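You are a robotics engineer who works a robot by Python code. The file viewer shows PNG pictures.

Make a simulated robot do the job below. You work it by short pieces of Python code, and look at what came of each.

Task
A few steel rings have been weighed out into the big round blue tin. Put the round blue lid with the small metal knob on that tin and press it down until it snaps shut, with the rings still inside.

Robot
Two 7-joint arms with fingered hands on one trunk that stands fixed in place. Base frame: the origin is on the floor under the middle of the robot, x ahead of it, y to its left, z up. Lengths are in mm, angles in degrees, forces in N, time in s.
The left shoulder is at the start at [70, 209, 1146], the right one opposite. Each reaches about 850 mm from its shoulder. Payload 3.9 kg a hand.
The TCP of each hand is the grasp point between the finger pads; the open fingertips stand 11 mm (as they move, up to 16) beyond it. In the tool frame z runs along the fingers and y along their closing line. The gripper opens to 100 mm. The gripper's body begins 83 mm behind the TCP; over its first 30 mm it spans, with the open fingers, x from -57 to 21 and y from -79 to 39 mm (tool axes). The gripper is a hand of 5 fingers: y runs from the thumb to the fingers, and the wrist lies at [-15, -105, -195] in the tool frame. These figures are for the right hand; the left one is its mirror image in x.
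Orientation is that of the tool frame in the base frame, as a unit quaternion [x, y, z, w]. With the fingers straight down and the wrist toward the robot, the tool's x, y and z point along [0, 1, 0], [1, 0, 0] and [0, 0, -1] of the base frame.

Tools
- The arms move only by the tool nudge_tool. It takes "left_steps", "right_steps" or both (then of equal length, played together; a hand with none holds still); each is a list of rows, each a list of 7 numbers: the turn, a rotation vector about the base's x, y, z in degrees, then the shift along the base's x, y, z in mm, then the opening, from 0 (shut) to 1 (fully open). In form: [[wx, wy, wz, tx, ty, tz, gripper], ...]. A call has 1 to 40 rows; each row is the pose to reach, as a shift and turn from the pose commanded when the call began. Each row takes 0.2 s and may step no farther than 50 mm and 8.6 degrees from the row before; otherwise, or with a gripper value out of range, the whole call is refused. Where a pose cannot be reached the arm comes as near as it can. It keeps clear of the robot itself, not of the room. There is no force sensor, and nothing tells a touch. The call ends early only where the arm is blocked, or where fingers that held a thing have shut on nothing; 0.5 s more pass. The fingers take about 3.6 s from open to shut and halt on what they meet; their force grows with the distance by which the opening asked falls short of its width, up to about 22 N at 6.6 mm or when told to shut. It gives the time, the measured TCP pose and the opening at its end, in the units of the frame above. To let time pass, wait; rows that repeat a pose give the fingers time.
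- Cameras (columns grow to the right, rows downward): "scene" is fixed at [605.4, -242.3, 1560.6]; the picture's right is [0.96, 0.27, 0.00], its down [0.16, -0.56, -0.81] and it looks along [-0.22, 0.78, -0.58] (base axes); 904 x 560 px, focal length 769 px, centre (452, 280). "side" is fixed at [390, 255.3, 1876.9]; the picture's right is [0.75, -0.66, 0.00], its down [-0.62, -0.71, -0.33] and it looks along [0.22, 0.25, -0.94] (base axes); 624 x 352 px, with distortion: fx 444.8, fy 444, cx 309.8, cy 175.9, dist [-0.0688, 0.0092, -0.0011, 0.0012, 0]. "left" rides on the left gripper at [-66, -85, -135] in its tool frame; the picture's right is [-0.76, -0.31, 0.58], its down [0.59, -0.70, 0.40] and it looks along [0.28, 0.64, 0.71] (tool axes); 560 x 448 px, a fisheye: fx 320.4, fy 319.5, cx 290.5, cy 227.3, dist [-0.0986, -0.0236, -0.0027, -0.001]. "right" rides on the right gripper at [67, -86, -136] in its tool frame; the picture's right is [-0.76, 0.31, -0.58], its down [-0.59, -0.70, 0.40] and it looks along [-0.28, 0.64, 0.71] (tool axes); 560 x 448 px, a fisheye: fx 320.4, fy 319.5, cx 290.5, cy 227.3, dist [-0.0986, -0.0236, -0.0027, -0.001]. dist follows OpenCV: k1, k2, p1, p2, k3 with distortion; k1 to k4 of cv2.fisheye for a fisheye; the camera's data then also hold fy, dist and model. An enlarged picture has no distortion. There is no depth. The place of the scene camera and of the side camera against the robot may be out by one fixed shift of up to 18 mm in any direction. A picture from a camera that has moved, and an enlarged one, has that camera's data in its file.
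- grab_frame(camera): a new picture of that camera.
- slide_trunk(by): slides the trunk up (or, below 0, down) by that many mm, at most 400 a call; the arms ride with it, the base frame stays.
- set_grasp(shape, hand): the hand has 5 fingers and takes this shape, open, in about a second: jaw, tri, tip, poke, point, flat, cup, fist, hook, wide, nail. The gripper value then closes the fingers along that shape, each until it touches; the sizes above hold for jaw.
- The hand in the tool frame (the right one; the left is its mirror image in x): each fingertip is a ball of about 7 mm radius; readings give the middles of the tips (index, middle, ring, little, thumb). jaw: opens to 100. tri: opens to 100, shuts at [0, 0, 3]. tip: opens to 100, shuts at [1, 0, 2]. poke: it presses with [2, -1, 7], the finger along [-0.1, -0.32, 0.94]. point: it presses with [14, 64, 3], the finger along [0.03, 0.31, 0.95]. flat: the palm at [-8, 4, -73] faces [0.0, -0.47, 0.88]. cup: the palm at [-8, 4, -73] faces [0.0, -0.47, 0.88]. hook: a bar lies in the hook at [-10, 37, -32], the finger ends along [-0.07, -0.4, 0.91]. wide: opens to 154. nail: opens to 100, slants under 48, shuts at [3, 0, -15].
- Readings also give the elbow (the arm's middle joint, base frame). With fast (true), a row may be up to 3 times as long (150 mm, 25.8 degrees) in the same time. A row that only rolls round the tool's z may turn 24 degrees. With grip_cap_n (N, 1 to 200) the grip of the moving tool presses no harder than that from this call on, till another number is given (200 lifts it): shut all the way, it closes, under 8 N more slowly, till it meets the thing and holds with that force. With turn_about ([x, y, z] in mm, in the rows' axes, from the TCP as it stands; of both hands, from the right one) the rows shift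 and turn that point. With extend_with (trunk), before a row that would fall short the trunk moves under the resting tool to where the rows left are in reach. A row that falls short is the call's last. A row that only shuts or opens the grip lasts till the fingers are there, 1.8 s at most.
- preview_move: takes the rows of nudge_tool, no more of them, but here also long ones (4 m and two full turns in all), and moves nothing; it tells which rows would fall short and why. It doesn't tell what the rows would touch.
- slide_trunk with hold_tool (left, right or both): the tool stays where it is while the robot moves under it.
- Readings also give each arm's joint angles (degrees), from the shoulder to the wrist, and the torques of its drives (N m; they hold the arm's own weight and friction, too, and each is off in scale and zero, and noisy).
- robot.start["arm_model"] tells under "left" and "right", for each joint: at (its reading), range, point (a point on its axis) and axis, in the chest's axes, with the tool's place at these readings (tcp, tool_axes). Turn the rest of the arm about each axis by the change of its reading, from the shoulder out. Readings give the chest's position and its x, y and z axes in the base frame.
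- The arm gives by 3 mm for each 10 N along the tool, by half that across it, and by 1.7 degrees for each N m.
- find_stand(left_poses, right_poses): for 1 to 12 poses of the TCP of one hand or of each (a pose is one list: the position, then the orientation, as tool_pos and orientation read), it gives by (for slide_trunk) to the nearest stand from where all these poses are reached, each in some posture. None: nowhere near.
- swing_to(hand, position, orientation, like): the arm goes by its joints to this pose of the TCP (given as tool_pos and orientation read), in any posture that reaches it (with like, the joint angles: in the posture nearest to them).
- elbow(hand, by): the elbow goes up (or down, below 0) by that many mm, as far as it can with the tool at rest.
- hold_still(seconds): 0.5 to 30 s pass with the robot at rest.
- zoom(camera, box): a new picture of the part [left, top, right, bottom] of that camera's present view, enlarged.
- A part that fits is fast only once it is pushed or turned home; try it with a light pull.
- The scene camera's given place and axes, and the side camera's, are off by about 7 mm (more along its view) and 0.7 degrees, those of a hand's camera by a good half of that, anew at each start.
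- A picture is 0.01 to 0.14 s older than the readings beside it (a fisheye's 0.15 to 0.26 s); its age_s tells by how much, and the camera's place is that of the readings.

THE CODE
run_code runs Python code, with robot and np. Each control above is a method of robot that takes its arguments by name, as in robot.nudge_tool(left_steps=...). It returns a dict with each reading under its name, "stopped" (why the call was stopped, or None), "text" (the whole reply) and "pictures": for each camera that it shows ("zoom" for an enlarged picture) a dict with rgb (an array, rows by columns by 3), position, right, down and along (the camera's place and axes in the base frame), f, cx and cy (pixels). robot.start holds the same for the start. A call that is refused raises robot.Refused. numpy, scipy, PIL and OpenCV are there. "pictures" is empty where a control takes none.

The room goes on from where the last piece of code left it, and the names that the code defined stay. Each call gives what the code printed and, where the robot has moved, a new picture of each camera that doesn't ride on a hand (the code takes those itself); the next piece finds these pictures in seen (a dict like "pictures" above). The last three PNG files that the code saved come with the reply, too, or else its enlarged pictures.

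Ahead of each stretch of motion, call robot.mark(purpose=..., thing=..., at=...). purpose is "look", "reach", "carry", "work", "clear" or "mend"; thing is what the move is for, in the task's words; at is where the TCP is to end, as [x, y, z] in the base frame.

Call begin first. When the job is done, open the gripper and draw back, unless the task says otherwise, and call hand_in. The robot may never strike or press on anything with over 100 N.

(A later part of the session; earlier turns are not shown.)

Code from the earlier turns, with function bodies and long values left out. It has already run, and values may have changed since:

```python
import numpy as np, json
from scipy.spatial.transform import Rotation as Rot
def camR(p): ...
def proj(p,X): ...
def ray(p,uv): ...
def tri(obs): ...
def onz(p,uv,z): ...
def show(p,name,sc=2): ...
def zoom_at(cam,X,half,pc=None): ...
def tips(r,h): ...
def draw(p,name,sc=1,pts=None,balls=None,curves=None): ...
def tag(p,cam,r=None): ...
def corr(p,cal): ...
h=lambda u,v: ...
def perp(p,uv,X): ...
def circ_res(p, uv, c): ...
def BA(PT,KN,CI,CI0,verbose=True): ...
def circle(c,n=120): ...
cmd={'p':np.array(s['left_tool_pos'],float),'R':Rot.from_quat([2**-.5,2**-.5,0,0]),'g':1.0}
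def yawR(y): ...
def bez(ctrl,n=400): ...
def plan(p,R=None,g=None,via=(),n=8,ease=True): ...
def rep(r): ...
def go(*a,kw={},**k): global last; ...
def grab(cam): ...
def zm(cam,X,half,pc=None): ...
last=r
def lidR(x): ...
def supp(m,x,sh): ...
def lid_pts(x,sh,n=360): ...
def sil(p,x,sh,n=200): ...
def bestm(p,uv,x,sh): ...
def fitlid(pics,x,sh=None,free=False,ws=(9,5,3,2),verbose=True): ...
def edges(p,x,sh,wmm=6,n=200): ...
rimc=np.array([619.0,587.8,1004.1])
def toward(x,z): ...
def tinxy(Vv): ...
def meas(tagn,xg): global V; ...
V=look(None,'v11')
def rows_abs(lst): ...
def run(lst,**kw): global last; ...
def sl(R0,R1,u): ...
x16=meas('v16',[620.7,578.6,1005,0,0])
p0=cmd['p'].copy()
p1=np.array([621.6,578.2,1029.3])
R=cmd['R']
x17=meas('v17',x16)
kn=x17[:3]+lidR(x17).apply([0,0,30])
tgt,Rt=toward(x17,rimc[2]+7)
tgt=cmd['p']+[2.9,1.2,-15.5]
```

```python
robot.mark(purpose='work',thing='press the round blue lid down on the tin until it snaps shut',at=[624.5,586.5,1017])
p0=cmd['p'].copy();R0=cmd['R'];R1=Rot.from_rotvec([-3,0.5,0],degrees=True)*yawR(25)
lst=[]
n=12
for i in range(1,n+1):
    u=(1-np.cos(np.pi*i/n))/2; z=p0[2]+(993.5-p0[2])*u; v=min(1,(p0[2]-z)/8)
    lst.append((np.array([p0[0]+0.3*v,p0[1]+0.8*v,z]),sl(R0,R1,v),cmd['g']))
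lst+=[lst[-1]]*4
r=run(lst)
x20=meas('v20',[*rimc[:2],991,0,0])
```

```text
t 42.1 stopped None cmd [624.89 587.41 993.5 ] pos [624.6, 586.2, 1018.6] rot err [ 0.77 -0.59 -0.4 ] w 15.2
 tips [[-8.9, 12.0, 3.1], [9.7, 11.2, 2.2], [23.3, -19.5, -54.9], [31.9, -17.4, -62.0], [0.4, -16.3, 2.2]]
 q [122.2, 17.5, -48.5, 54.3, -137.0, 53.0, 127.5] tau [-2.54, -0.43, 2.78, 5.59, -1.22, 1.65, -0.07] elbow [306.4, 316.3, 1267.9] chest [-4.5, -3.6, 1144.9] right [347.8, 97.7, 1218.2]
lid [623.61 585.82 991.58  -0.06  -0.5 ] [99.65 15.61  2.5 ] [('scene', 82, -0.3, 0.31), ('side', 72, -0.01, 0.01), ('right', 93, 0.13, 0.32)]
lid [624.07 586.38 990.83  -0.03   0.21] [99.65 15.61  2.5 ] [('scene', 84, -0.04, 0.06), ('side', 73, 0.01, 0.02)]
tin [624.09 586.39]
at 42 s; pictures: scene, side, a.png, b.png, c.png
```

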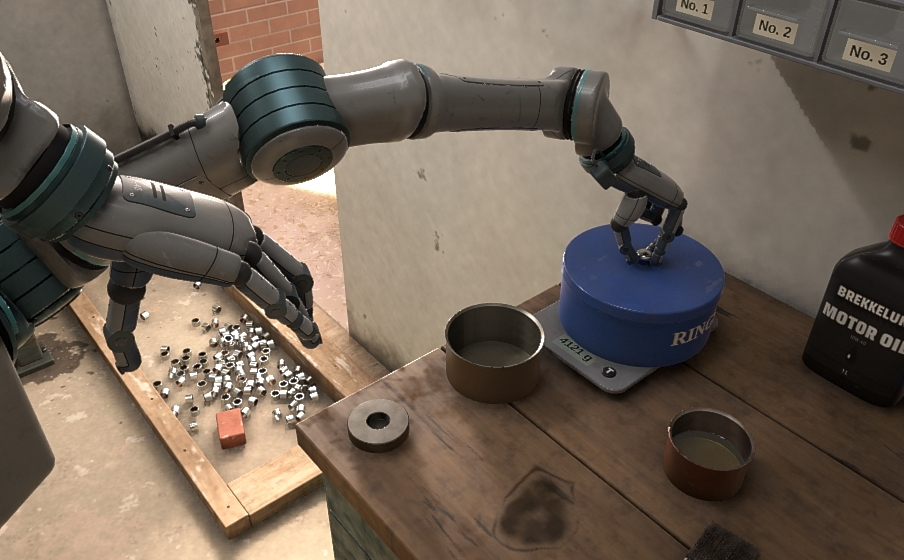

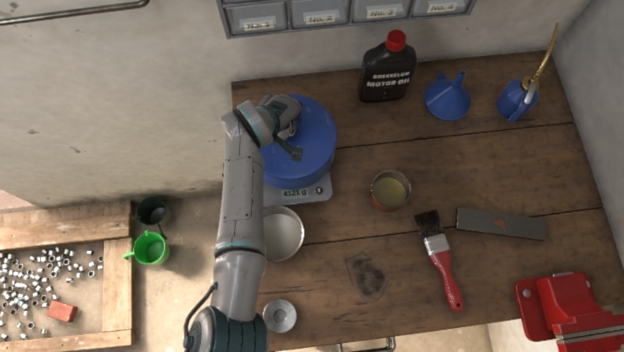

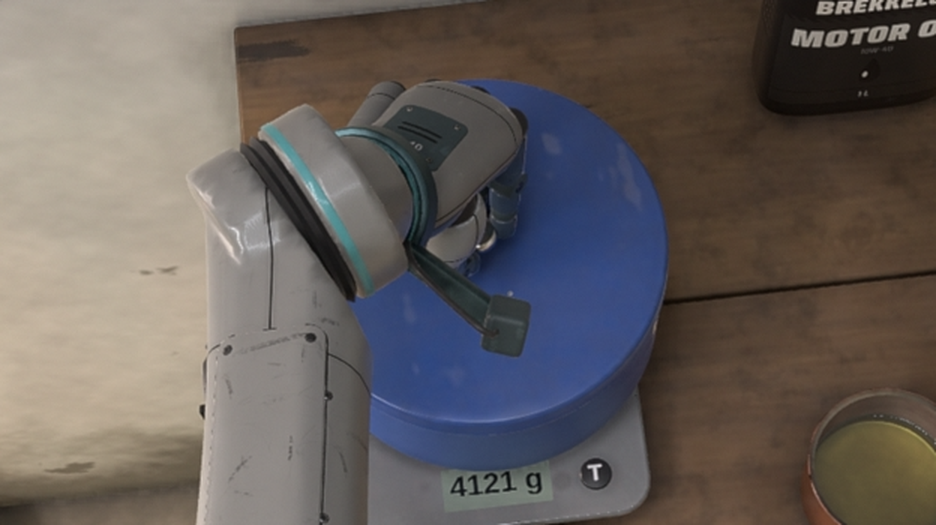

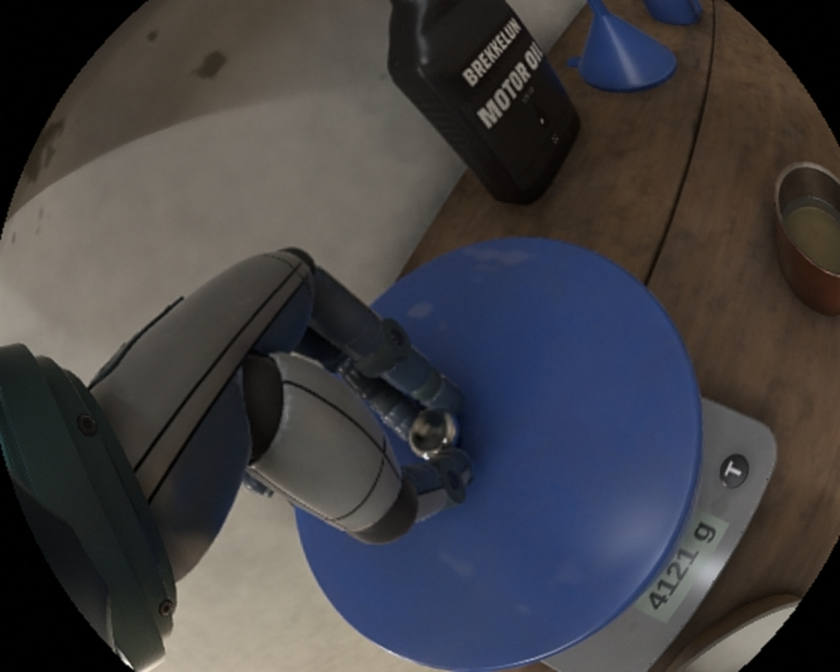

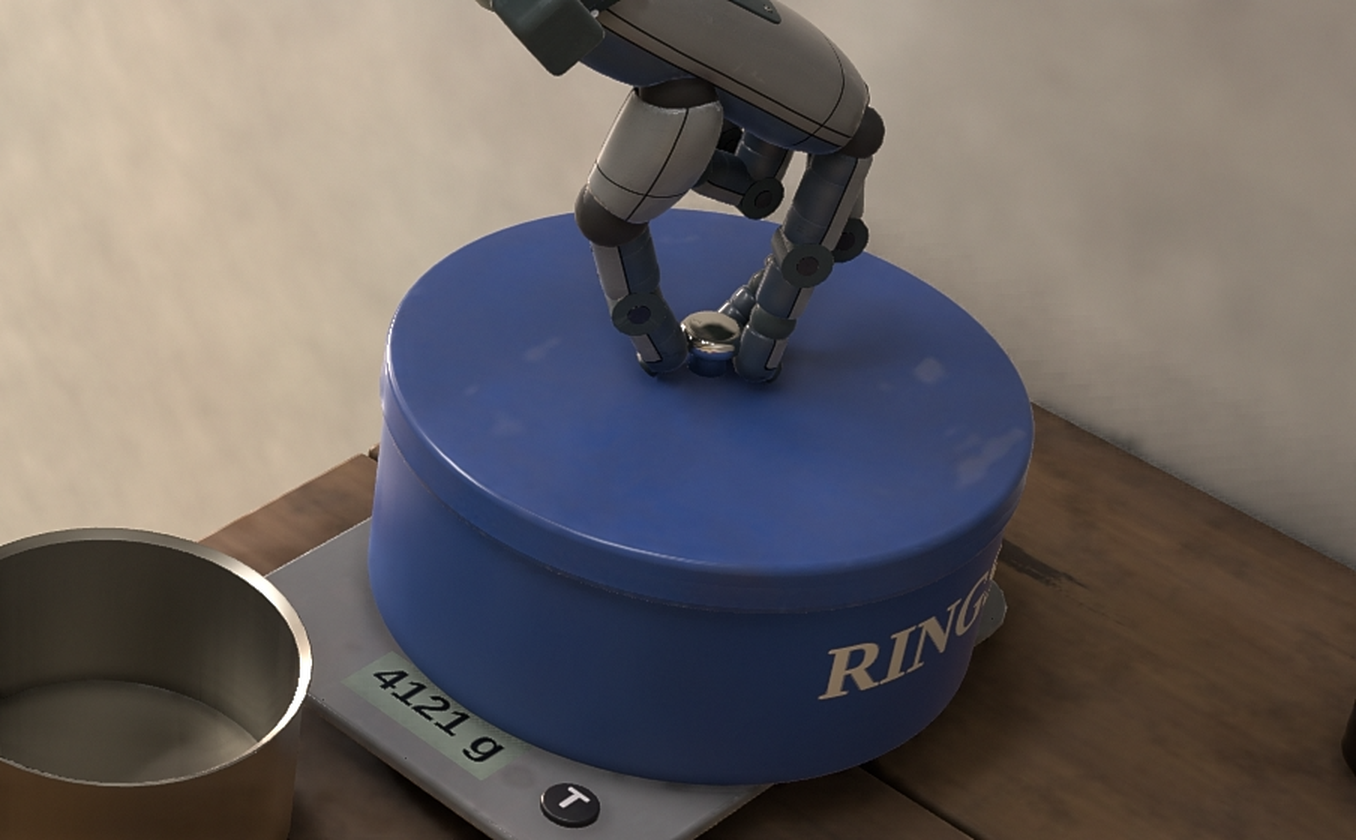

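```python
robot.mark(purpose='work',thing='ease off and try the round blue lid with a very light pull',at=[624.7,586.8,1019])
r=go([624.8,587.0,1018.0],n=10)
x21=meas('v21',[*rimc[:2],991,0,0])
```

```text
t 44.6 stopped None cmd [ 624.8  587.  1018. ] pos [624.4, 585.4, 1019.2] rot err [ 0.06  0.01 -0.15] w 12.0
 tips [[-8.9, 12.0, 3.1], [8.3, 11.4, 3.0], [23.3, -19.5, -54.9], [31.9, -17.4, -62.0], [-0.2, -15.8, 2.4]]
 q [122.7, 16.9, -49.5, 54.8, -137.2, 54.5, 127.7] tau [15.58, -5.65, -3.73, -5.91, 0.14, -0.09, 0.07] elbow [305.2, 316.2, 1274.7] chest [1.0, -1.0, 1145.0] right [352.0, 100.5, 1216.2]
lid [623.82 585.68 991.44  -0.09  -0.17] [99.65 15.61  2.5 ] [('scene', 84, -0.16, 0.16), ('side', 67, -0.02, 0.18), ('right', 93, 0.01, 0.15)]
lid [624.07 586.31 990.89  -0.04   0.22] [99.65 15.61  2.5 ] [('scene', 85, -0.03, 0.07), ('side', 68, 0.02, 0.03)]
tin [624.07 586.34]
at 45 s; pictures: scene, side, a.png, b.png, c.png
```

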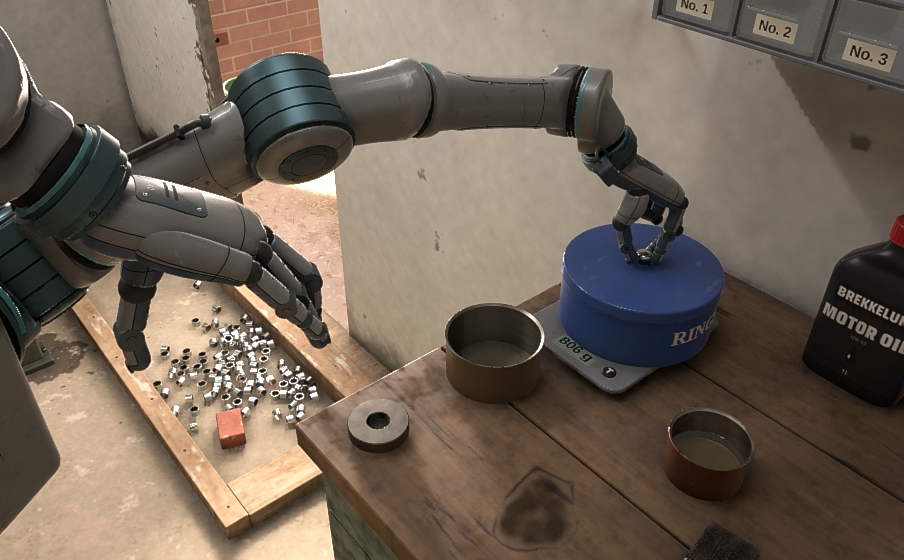

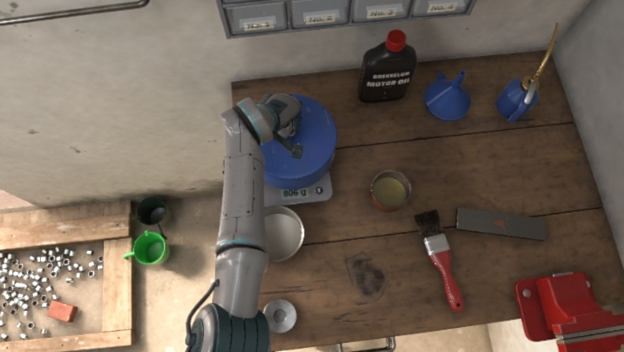

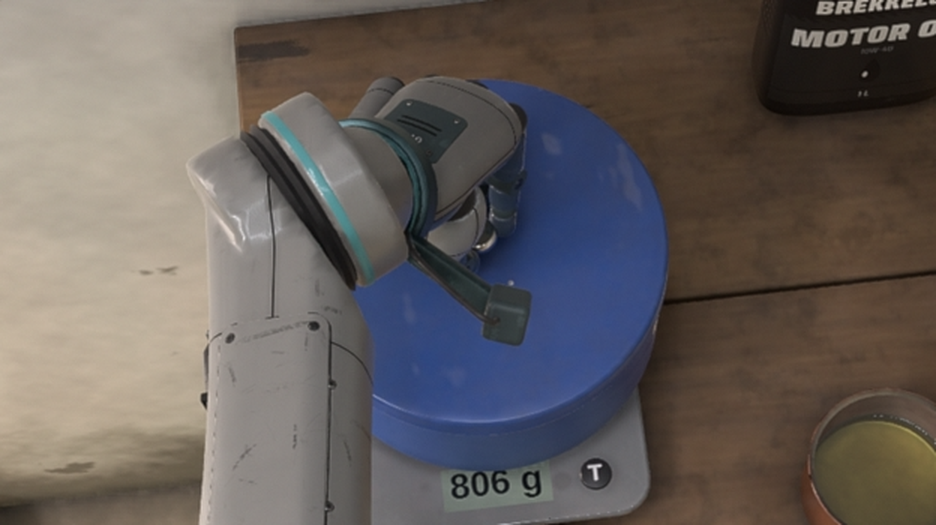

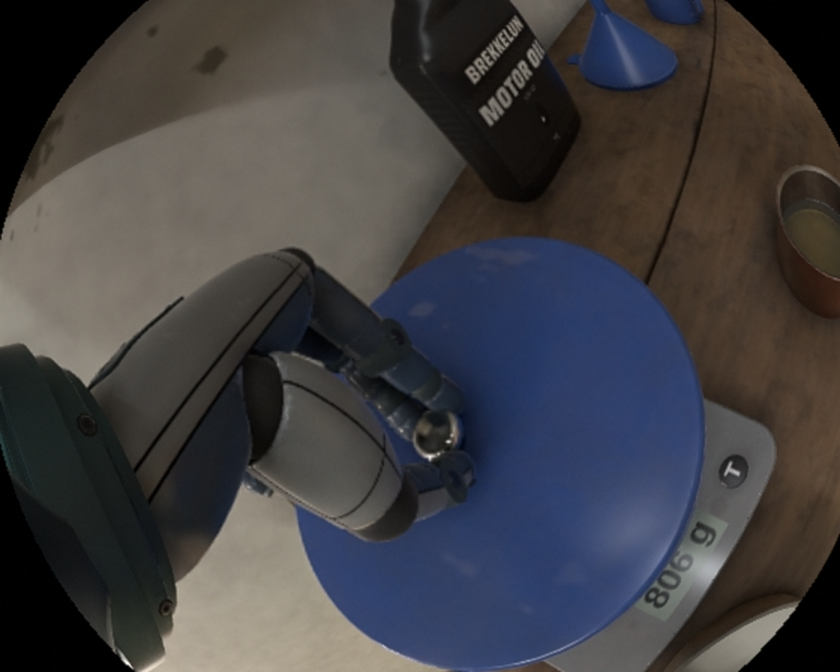

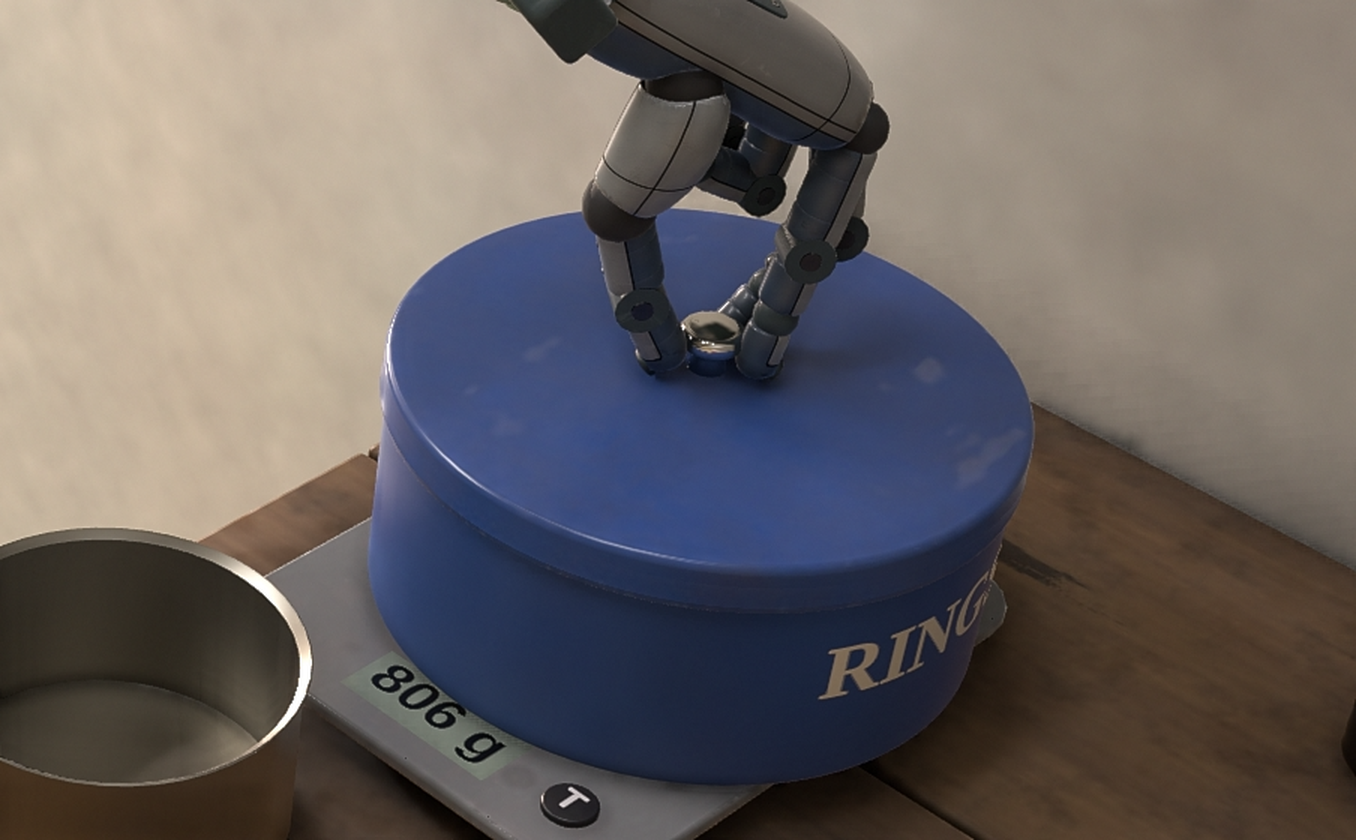

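```python
r=go(cmd['p']+[0,0,3.0],n=4)
x22=meas('v22',[*rimc[:2],991,0,0])
```

```text
t 45.9 stopped None cmd [ 624.8  587.  1021. ] pos [623.9, 587.1, 1018.9] rot err [ 0.09  0.27 -0.  ] w 11.5
 tips [[-9.0, 12.9, 3.6], [8.3, 11.4, 3.0], [23.3, -19.5, -54.9], [31.9, -17.4, -62.0], [-0.2, -15.8, 2.4]]
 q [122.9, 16.9, -49.7, 54.9, -137.3, 54.8, 127.6] tau [17.47, -5.74, -4.1, -7.87, 0.38, -0.35, 0.12] elbow [304.2, 314.7, 1273.1] chest [0.6, 1.1, 1145.8] right [352.6, 101.2, 1215.3]
lid [624.24 587.29 990.62  -0.03   0.3 ] [99.65 15.61  2.5 ] [('scene', 87, 0.08, 0.1), ('side', 68, 0.14, 0.17), ('right', 94, -0.03, 0.17)]
lid [624.11 587.08 990.9   -0.05   0.19] [99.65 15.61  2.5 ] [('scene', 86, -0.03, 0.07), ('side', 68, 0.01, 0.16)]
tin [624.18 587.08]
at 46 s; pictures: scene, side, a.png, b.png, c.png
```

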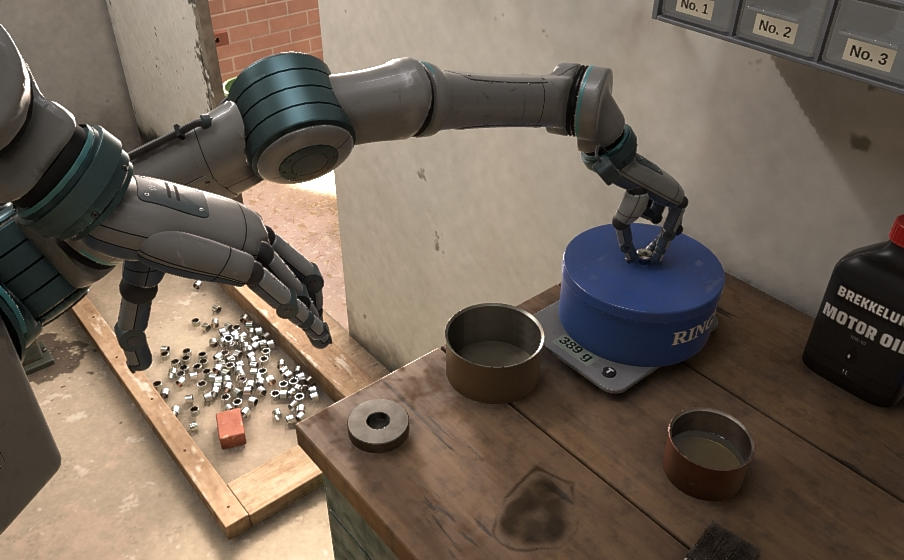

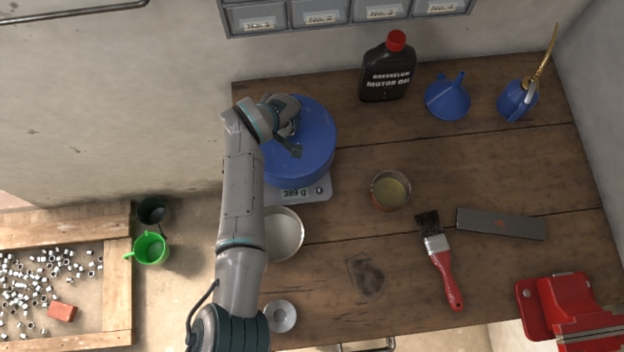

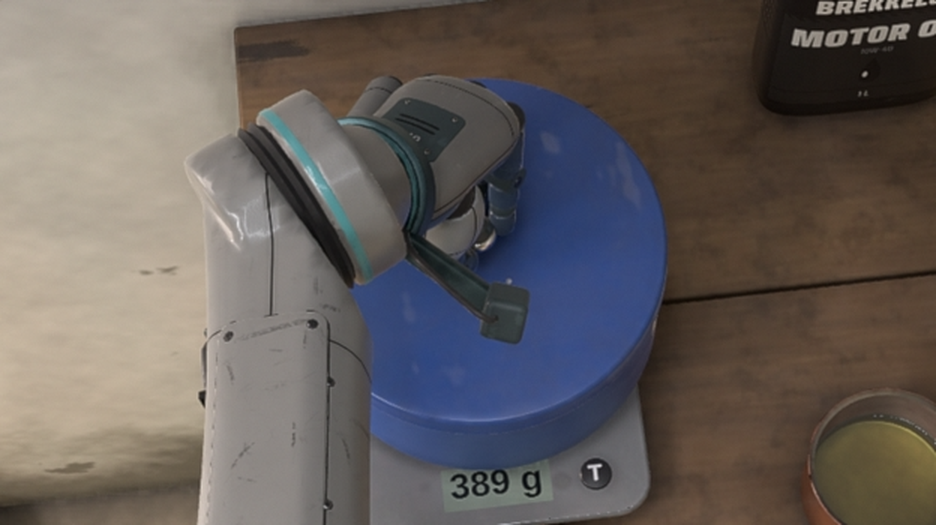

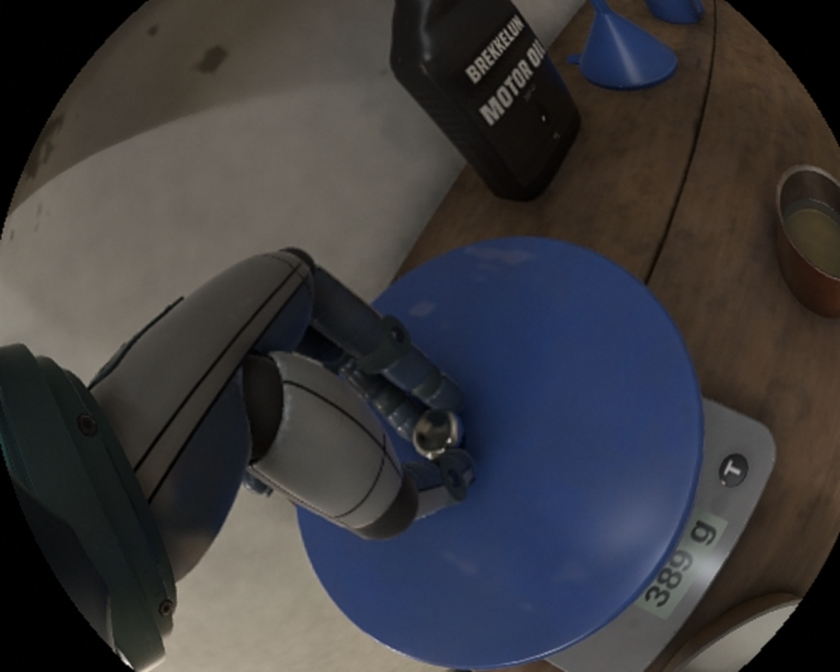

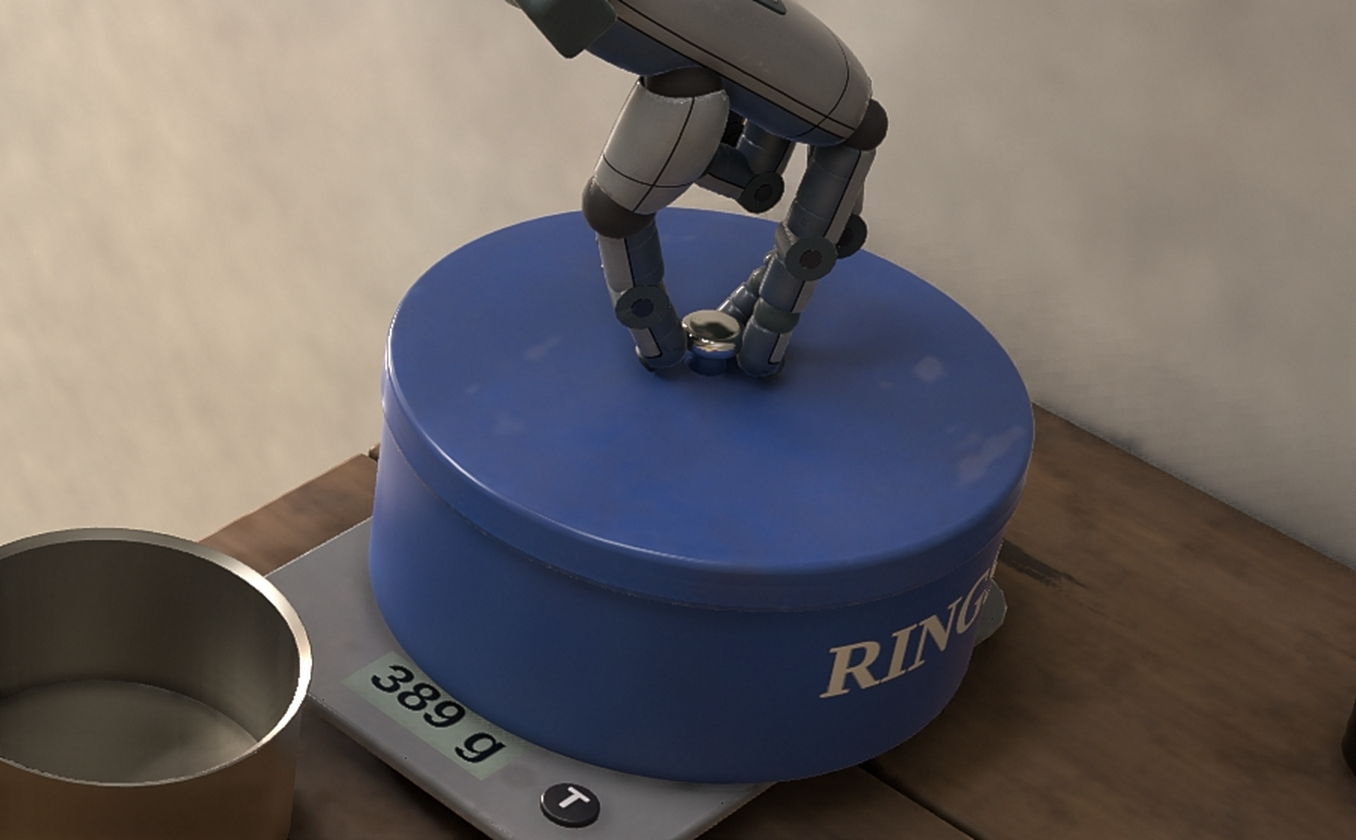

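```python
robot.mark(purpose='clear',thing='let go of the knob of the shut lid and draw back',at=[480,520,1115])
p0=cmd['p'].copy();R=cmd['R']
r=run([(p0+[0,0,-0.7],R,0.16),(p0+[0,0,-0.7],R,0.38)])
if r['left_grip_width']>29:
    r=go([480,520,1115],R=yawR(20),g=1.0,via=[cmd['p']+[0,0,55],[590,570,1105]],n=13)
x23=meas('v23',[624.1,587,991,0,0])
show(V['r'],'b.png',2)
```

```text
t 47.6 stopped None cmd [ 624.8  587.  1020.3] pos [624.2, 587.0, 1020.9] rot err [ 0.16 -0.05  0.01] w 41.0
 tips [[-8.0, 26.5, 4.0], [8.3, 29.3, 3.6], [23.9, -17.2, -40.5], [33.4, -15.2, -50.2], [0.1, -27.5, 2.3]]
 q [122.9, 16.9, -49.7, 54.8, -137.3, 54.8, 127.6] tau [16.19, -6.03, -3.12, -6.31, 0.36, -0.16, 0.05] elbow [306.4, 313.1, 1277.5] chest [0.1, 1.0, 1145.9] right [352.1, 101.0, 1215.2]
t 50.7 stopped None cmd [ 480.  520. 1115.] pos [479.8, 520.5, 1114.0] rot err [ 0.    0.   -0.05] w 100.2
 tips [[-9.5, 55.3, -0.1], [8.0, 56.5, 3.7], [23.9, -17.2, -40.5], [33.4, -16.0, -48.6], [0.1, -57.8, 3.6]]
 q [152.7, -4.2, -57.5, 99.3, -134.0, 55.2, 103.8] tau [11.31, -6.41, -3.86, -7.53, 0.39, -0.03, 0.1] elbow [216.9, 213.4, 1396.7] chest [0.4, 1.0, 1146.1] right [352.4, 101.0, 1215.1]
lid [624.15 587.   990.8    0.     0.21] [99.65 15.61  2.5 ] [('scene', 105, 0.07, 0.08), ('side', 119, -0.01, 0.03), ('right', 113, -0.03, 0.15)]
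lid [624.1  586.93 990.94  -0.02   0.15] [99.65 15.61  2.5 ] [('scene', 104, -0.02, 0.05), ('side', 119, -0.01, 0.02)]
tin [624.28 587.  ]
at 51 s; pictures: scene, side, a.png, c.png, b.png
```

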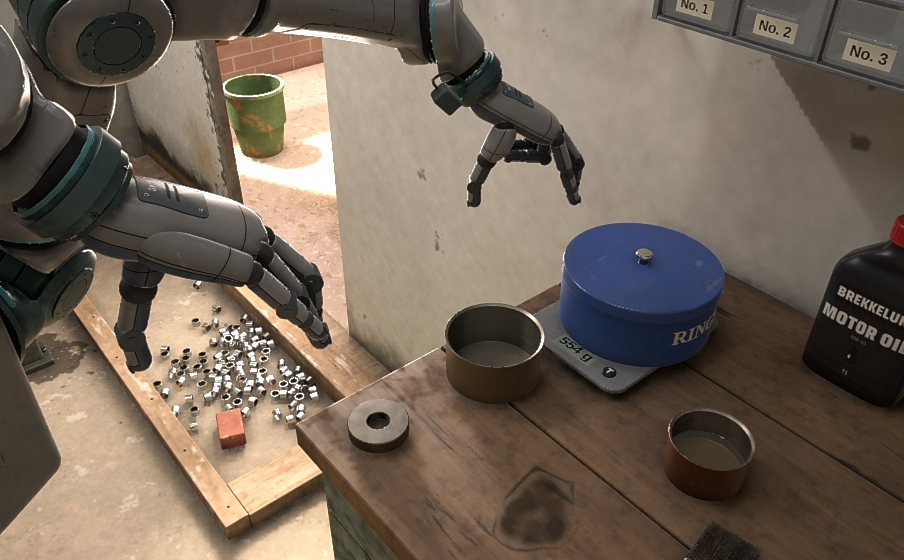

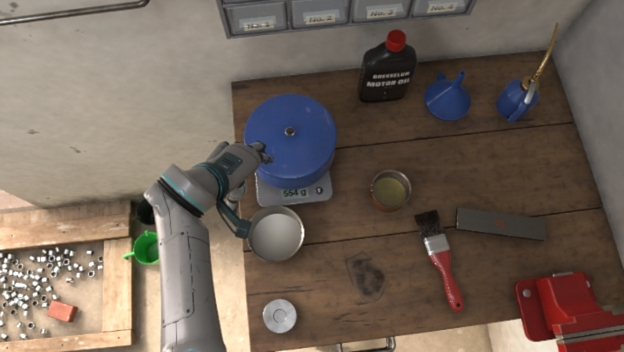

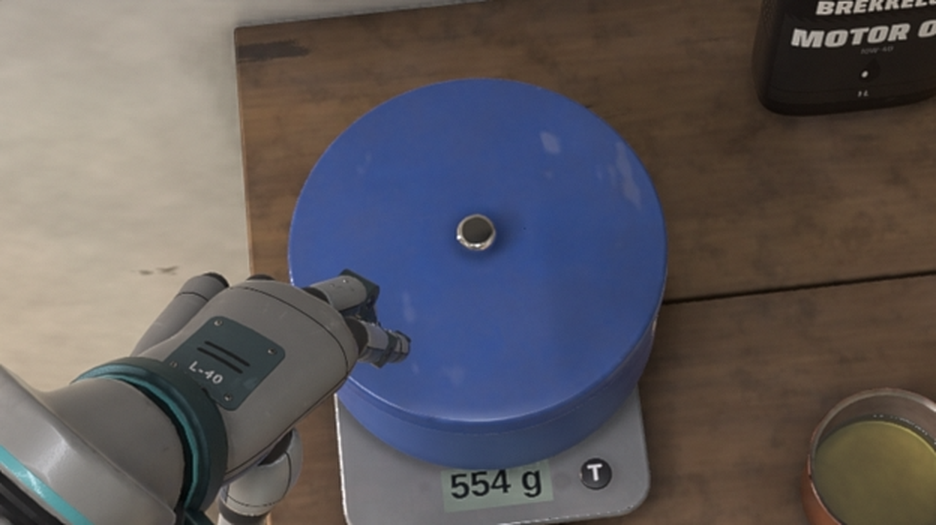

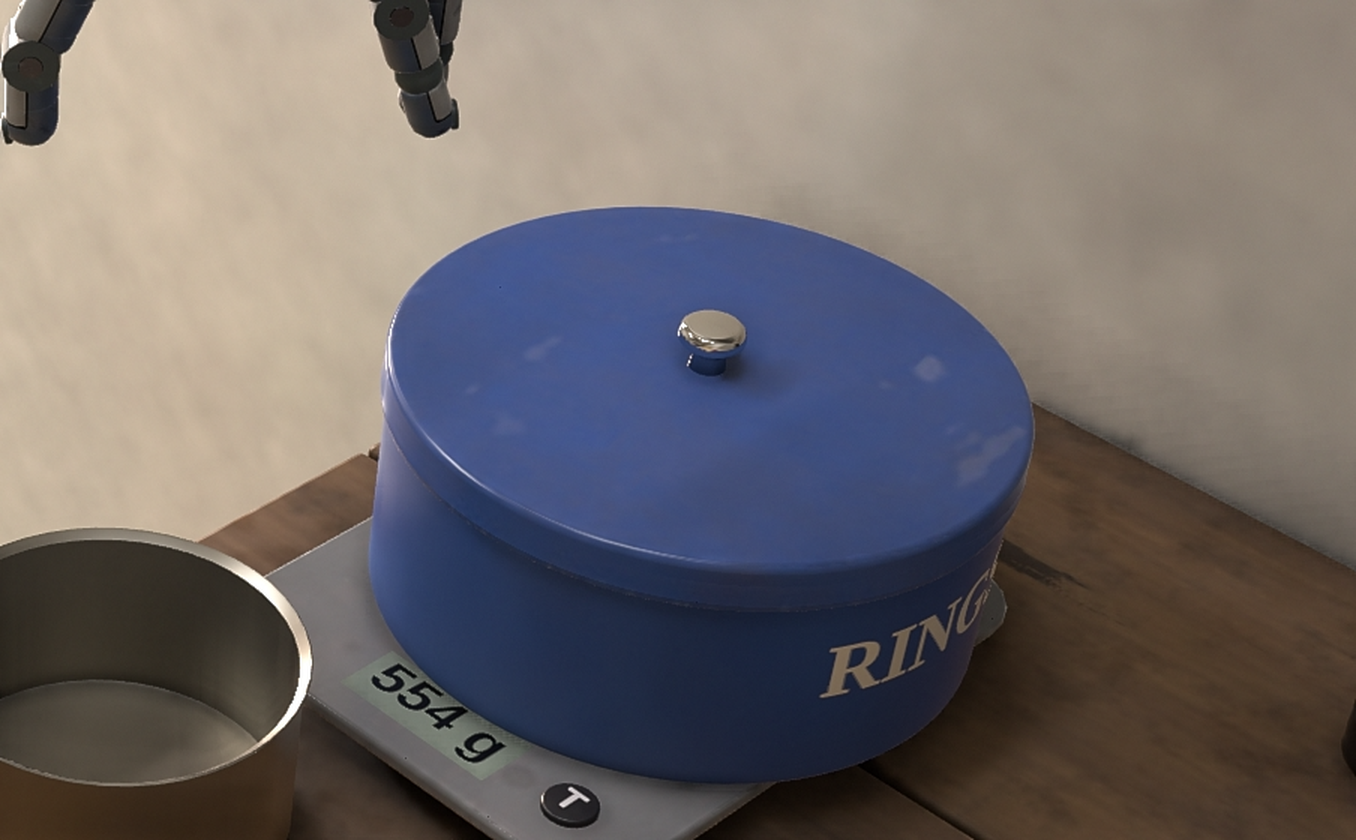

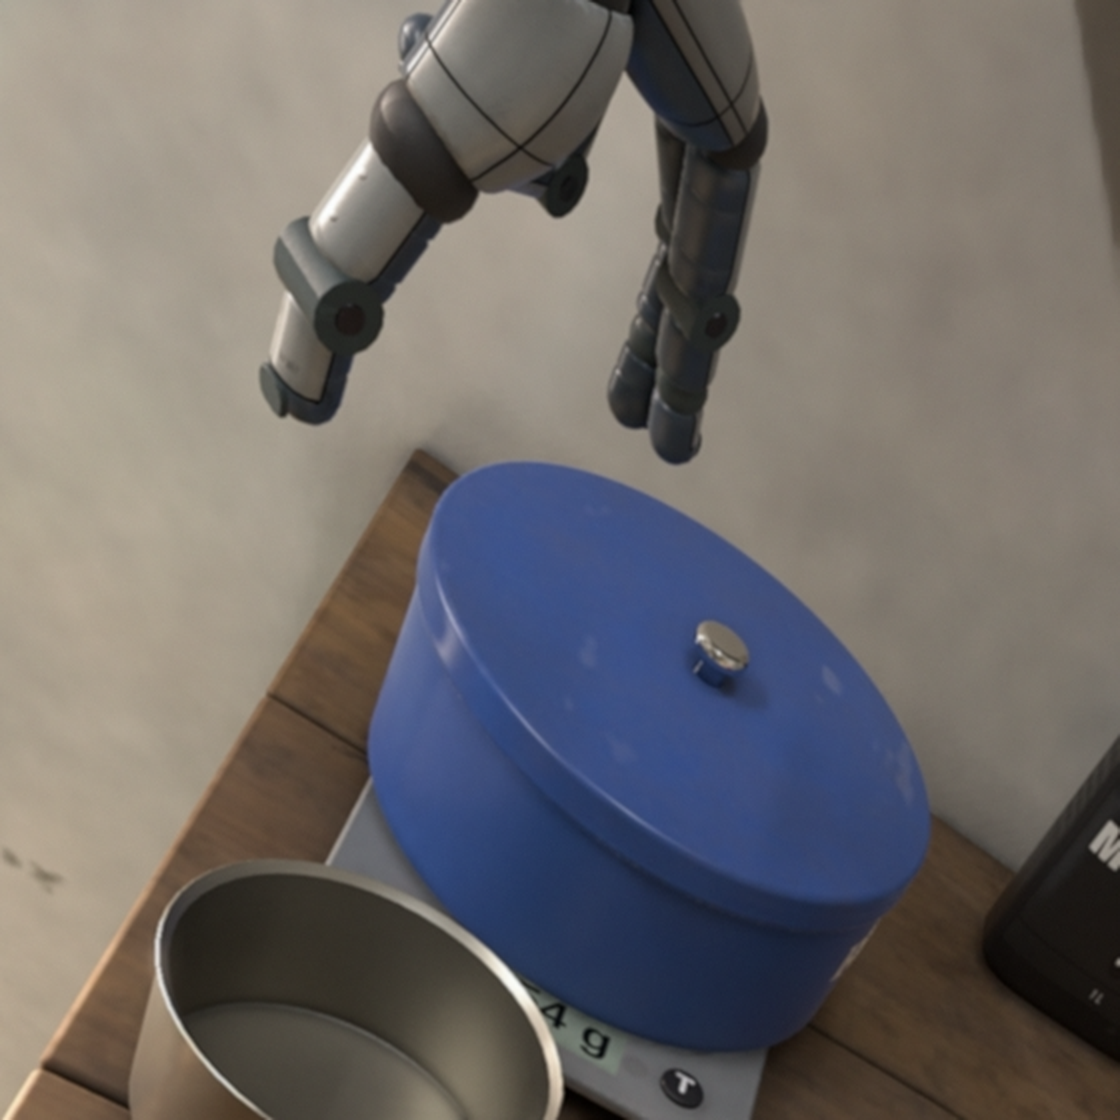

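Request:
hand_in()

```text
Handed in.
```

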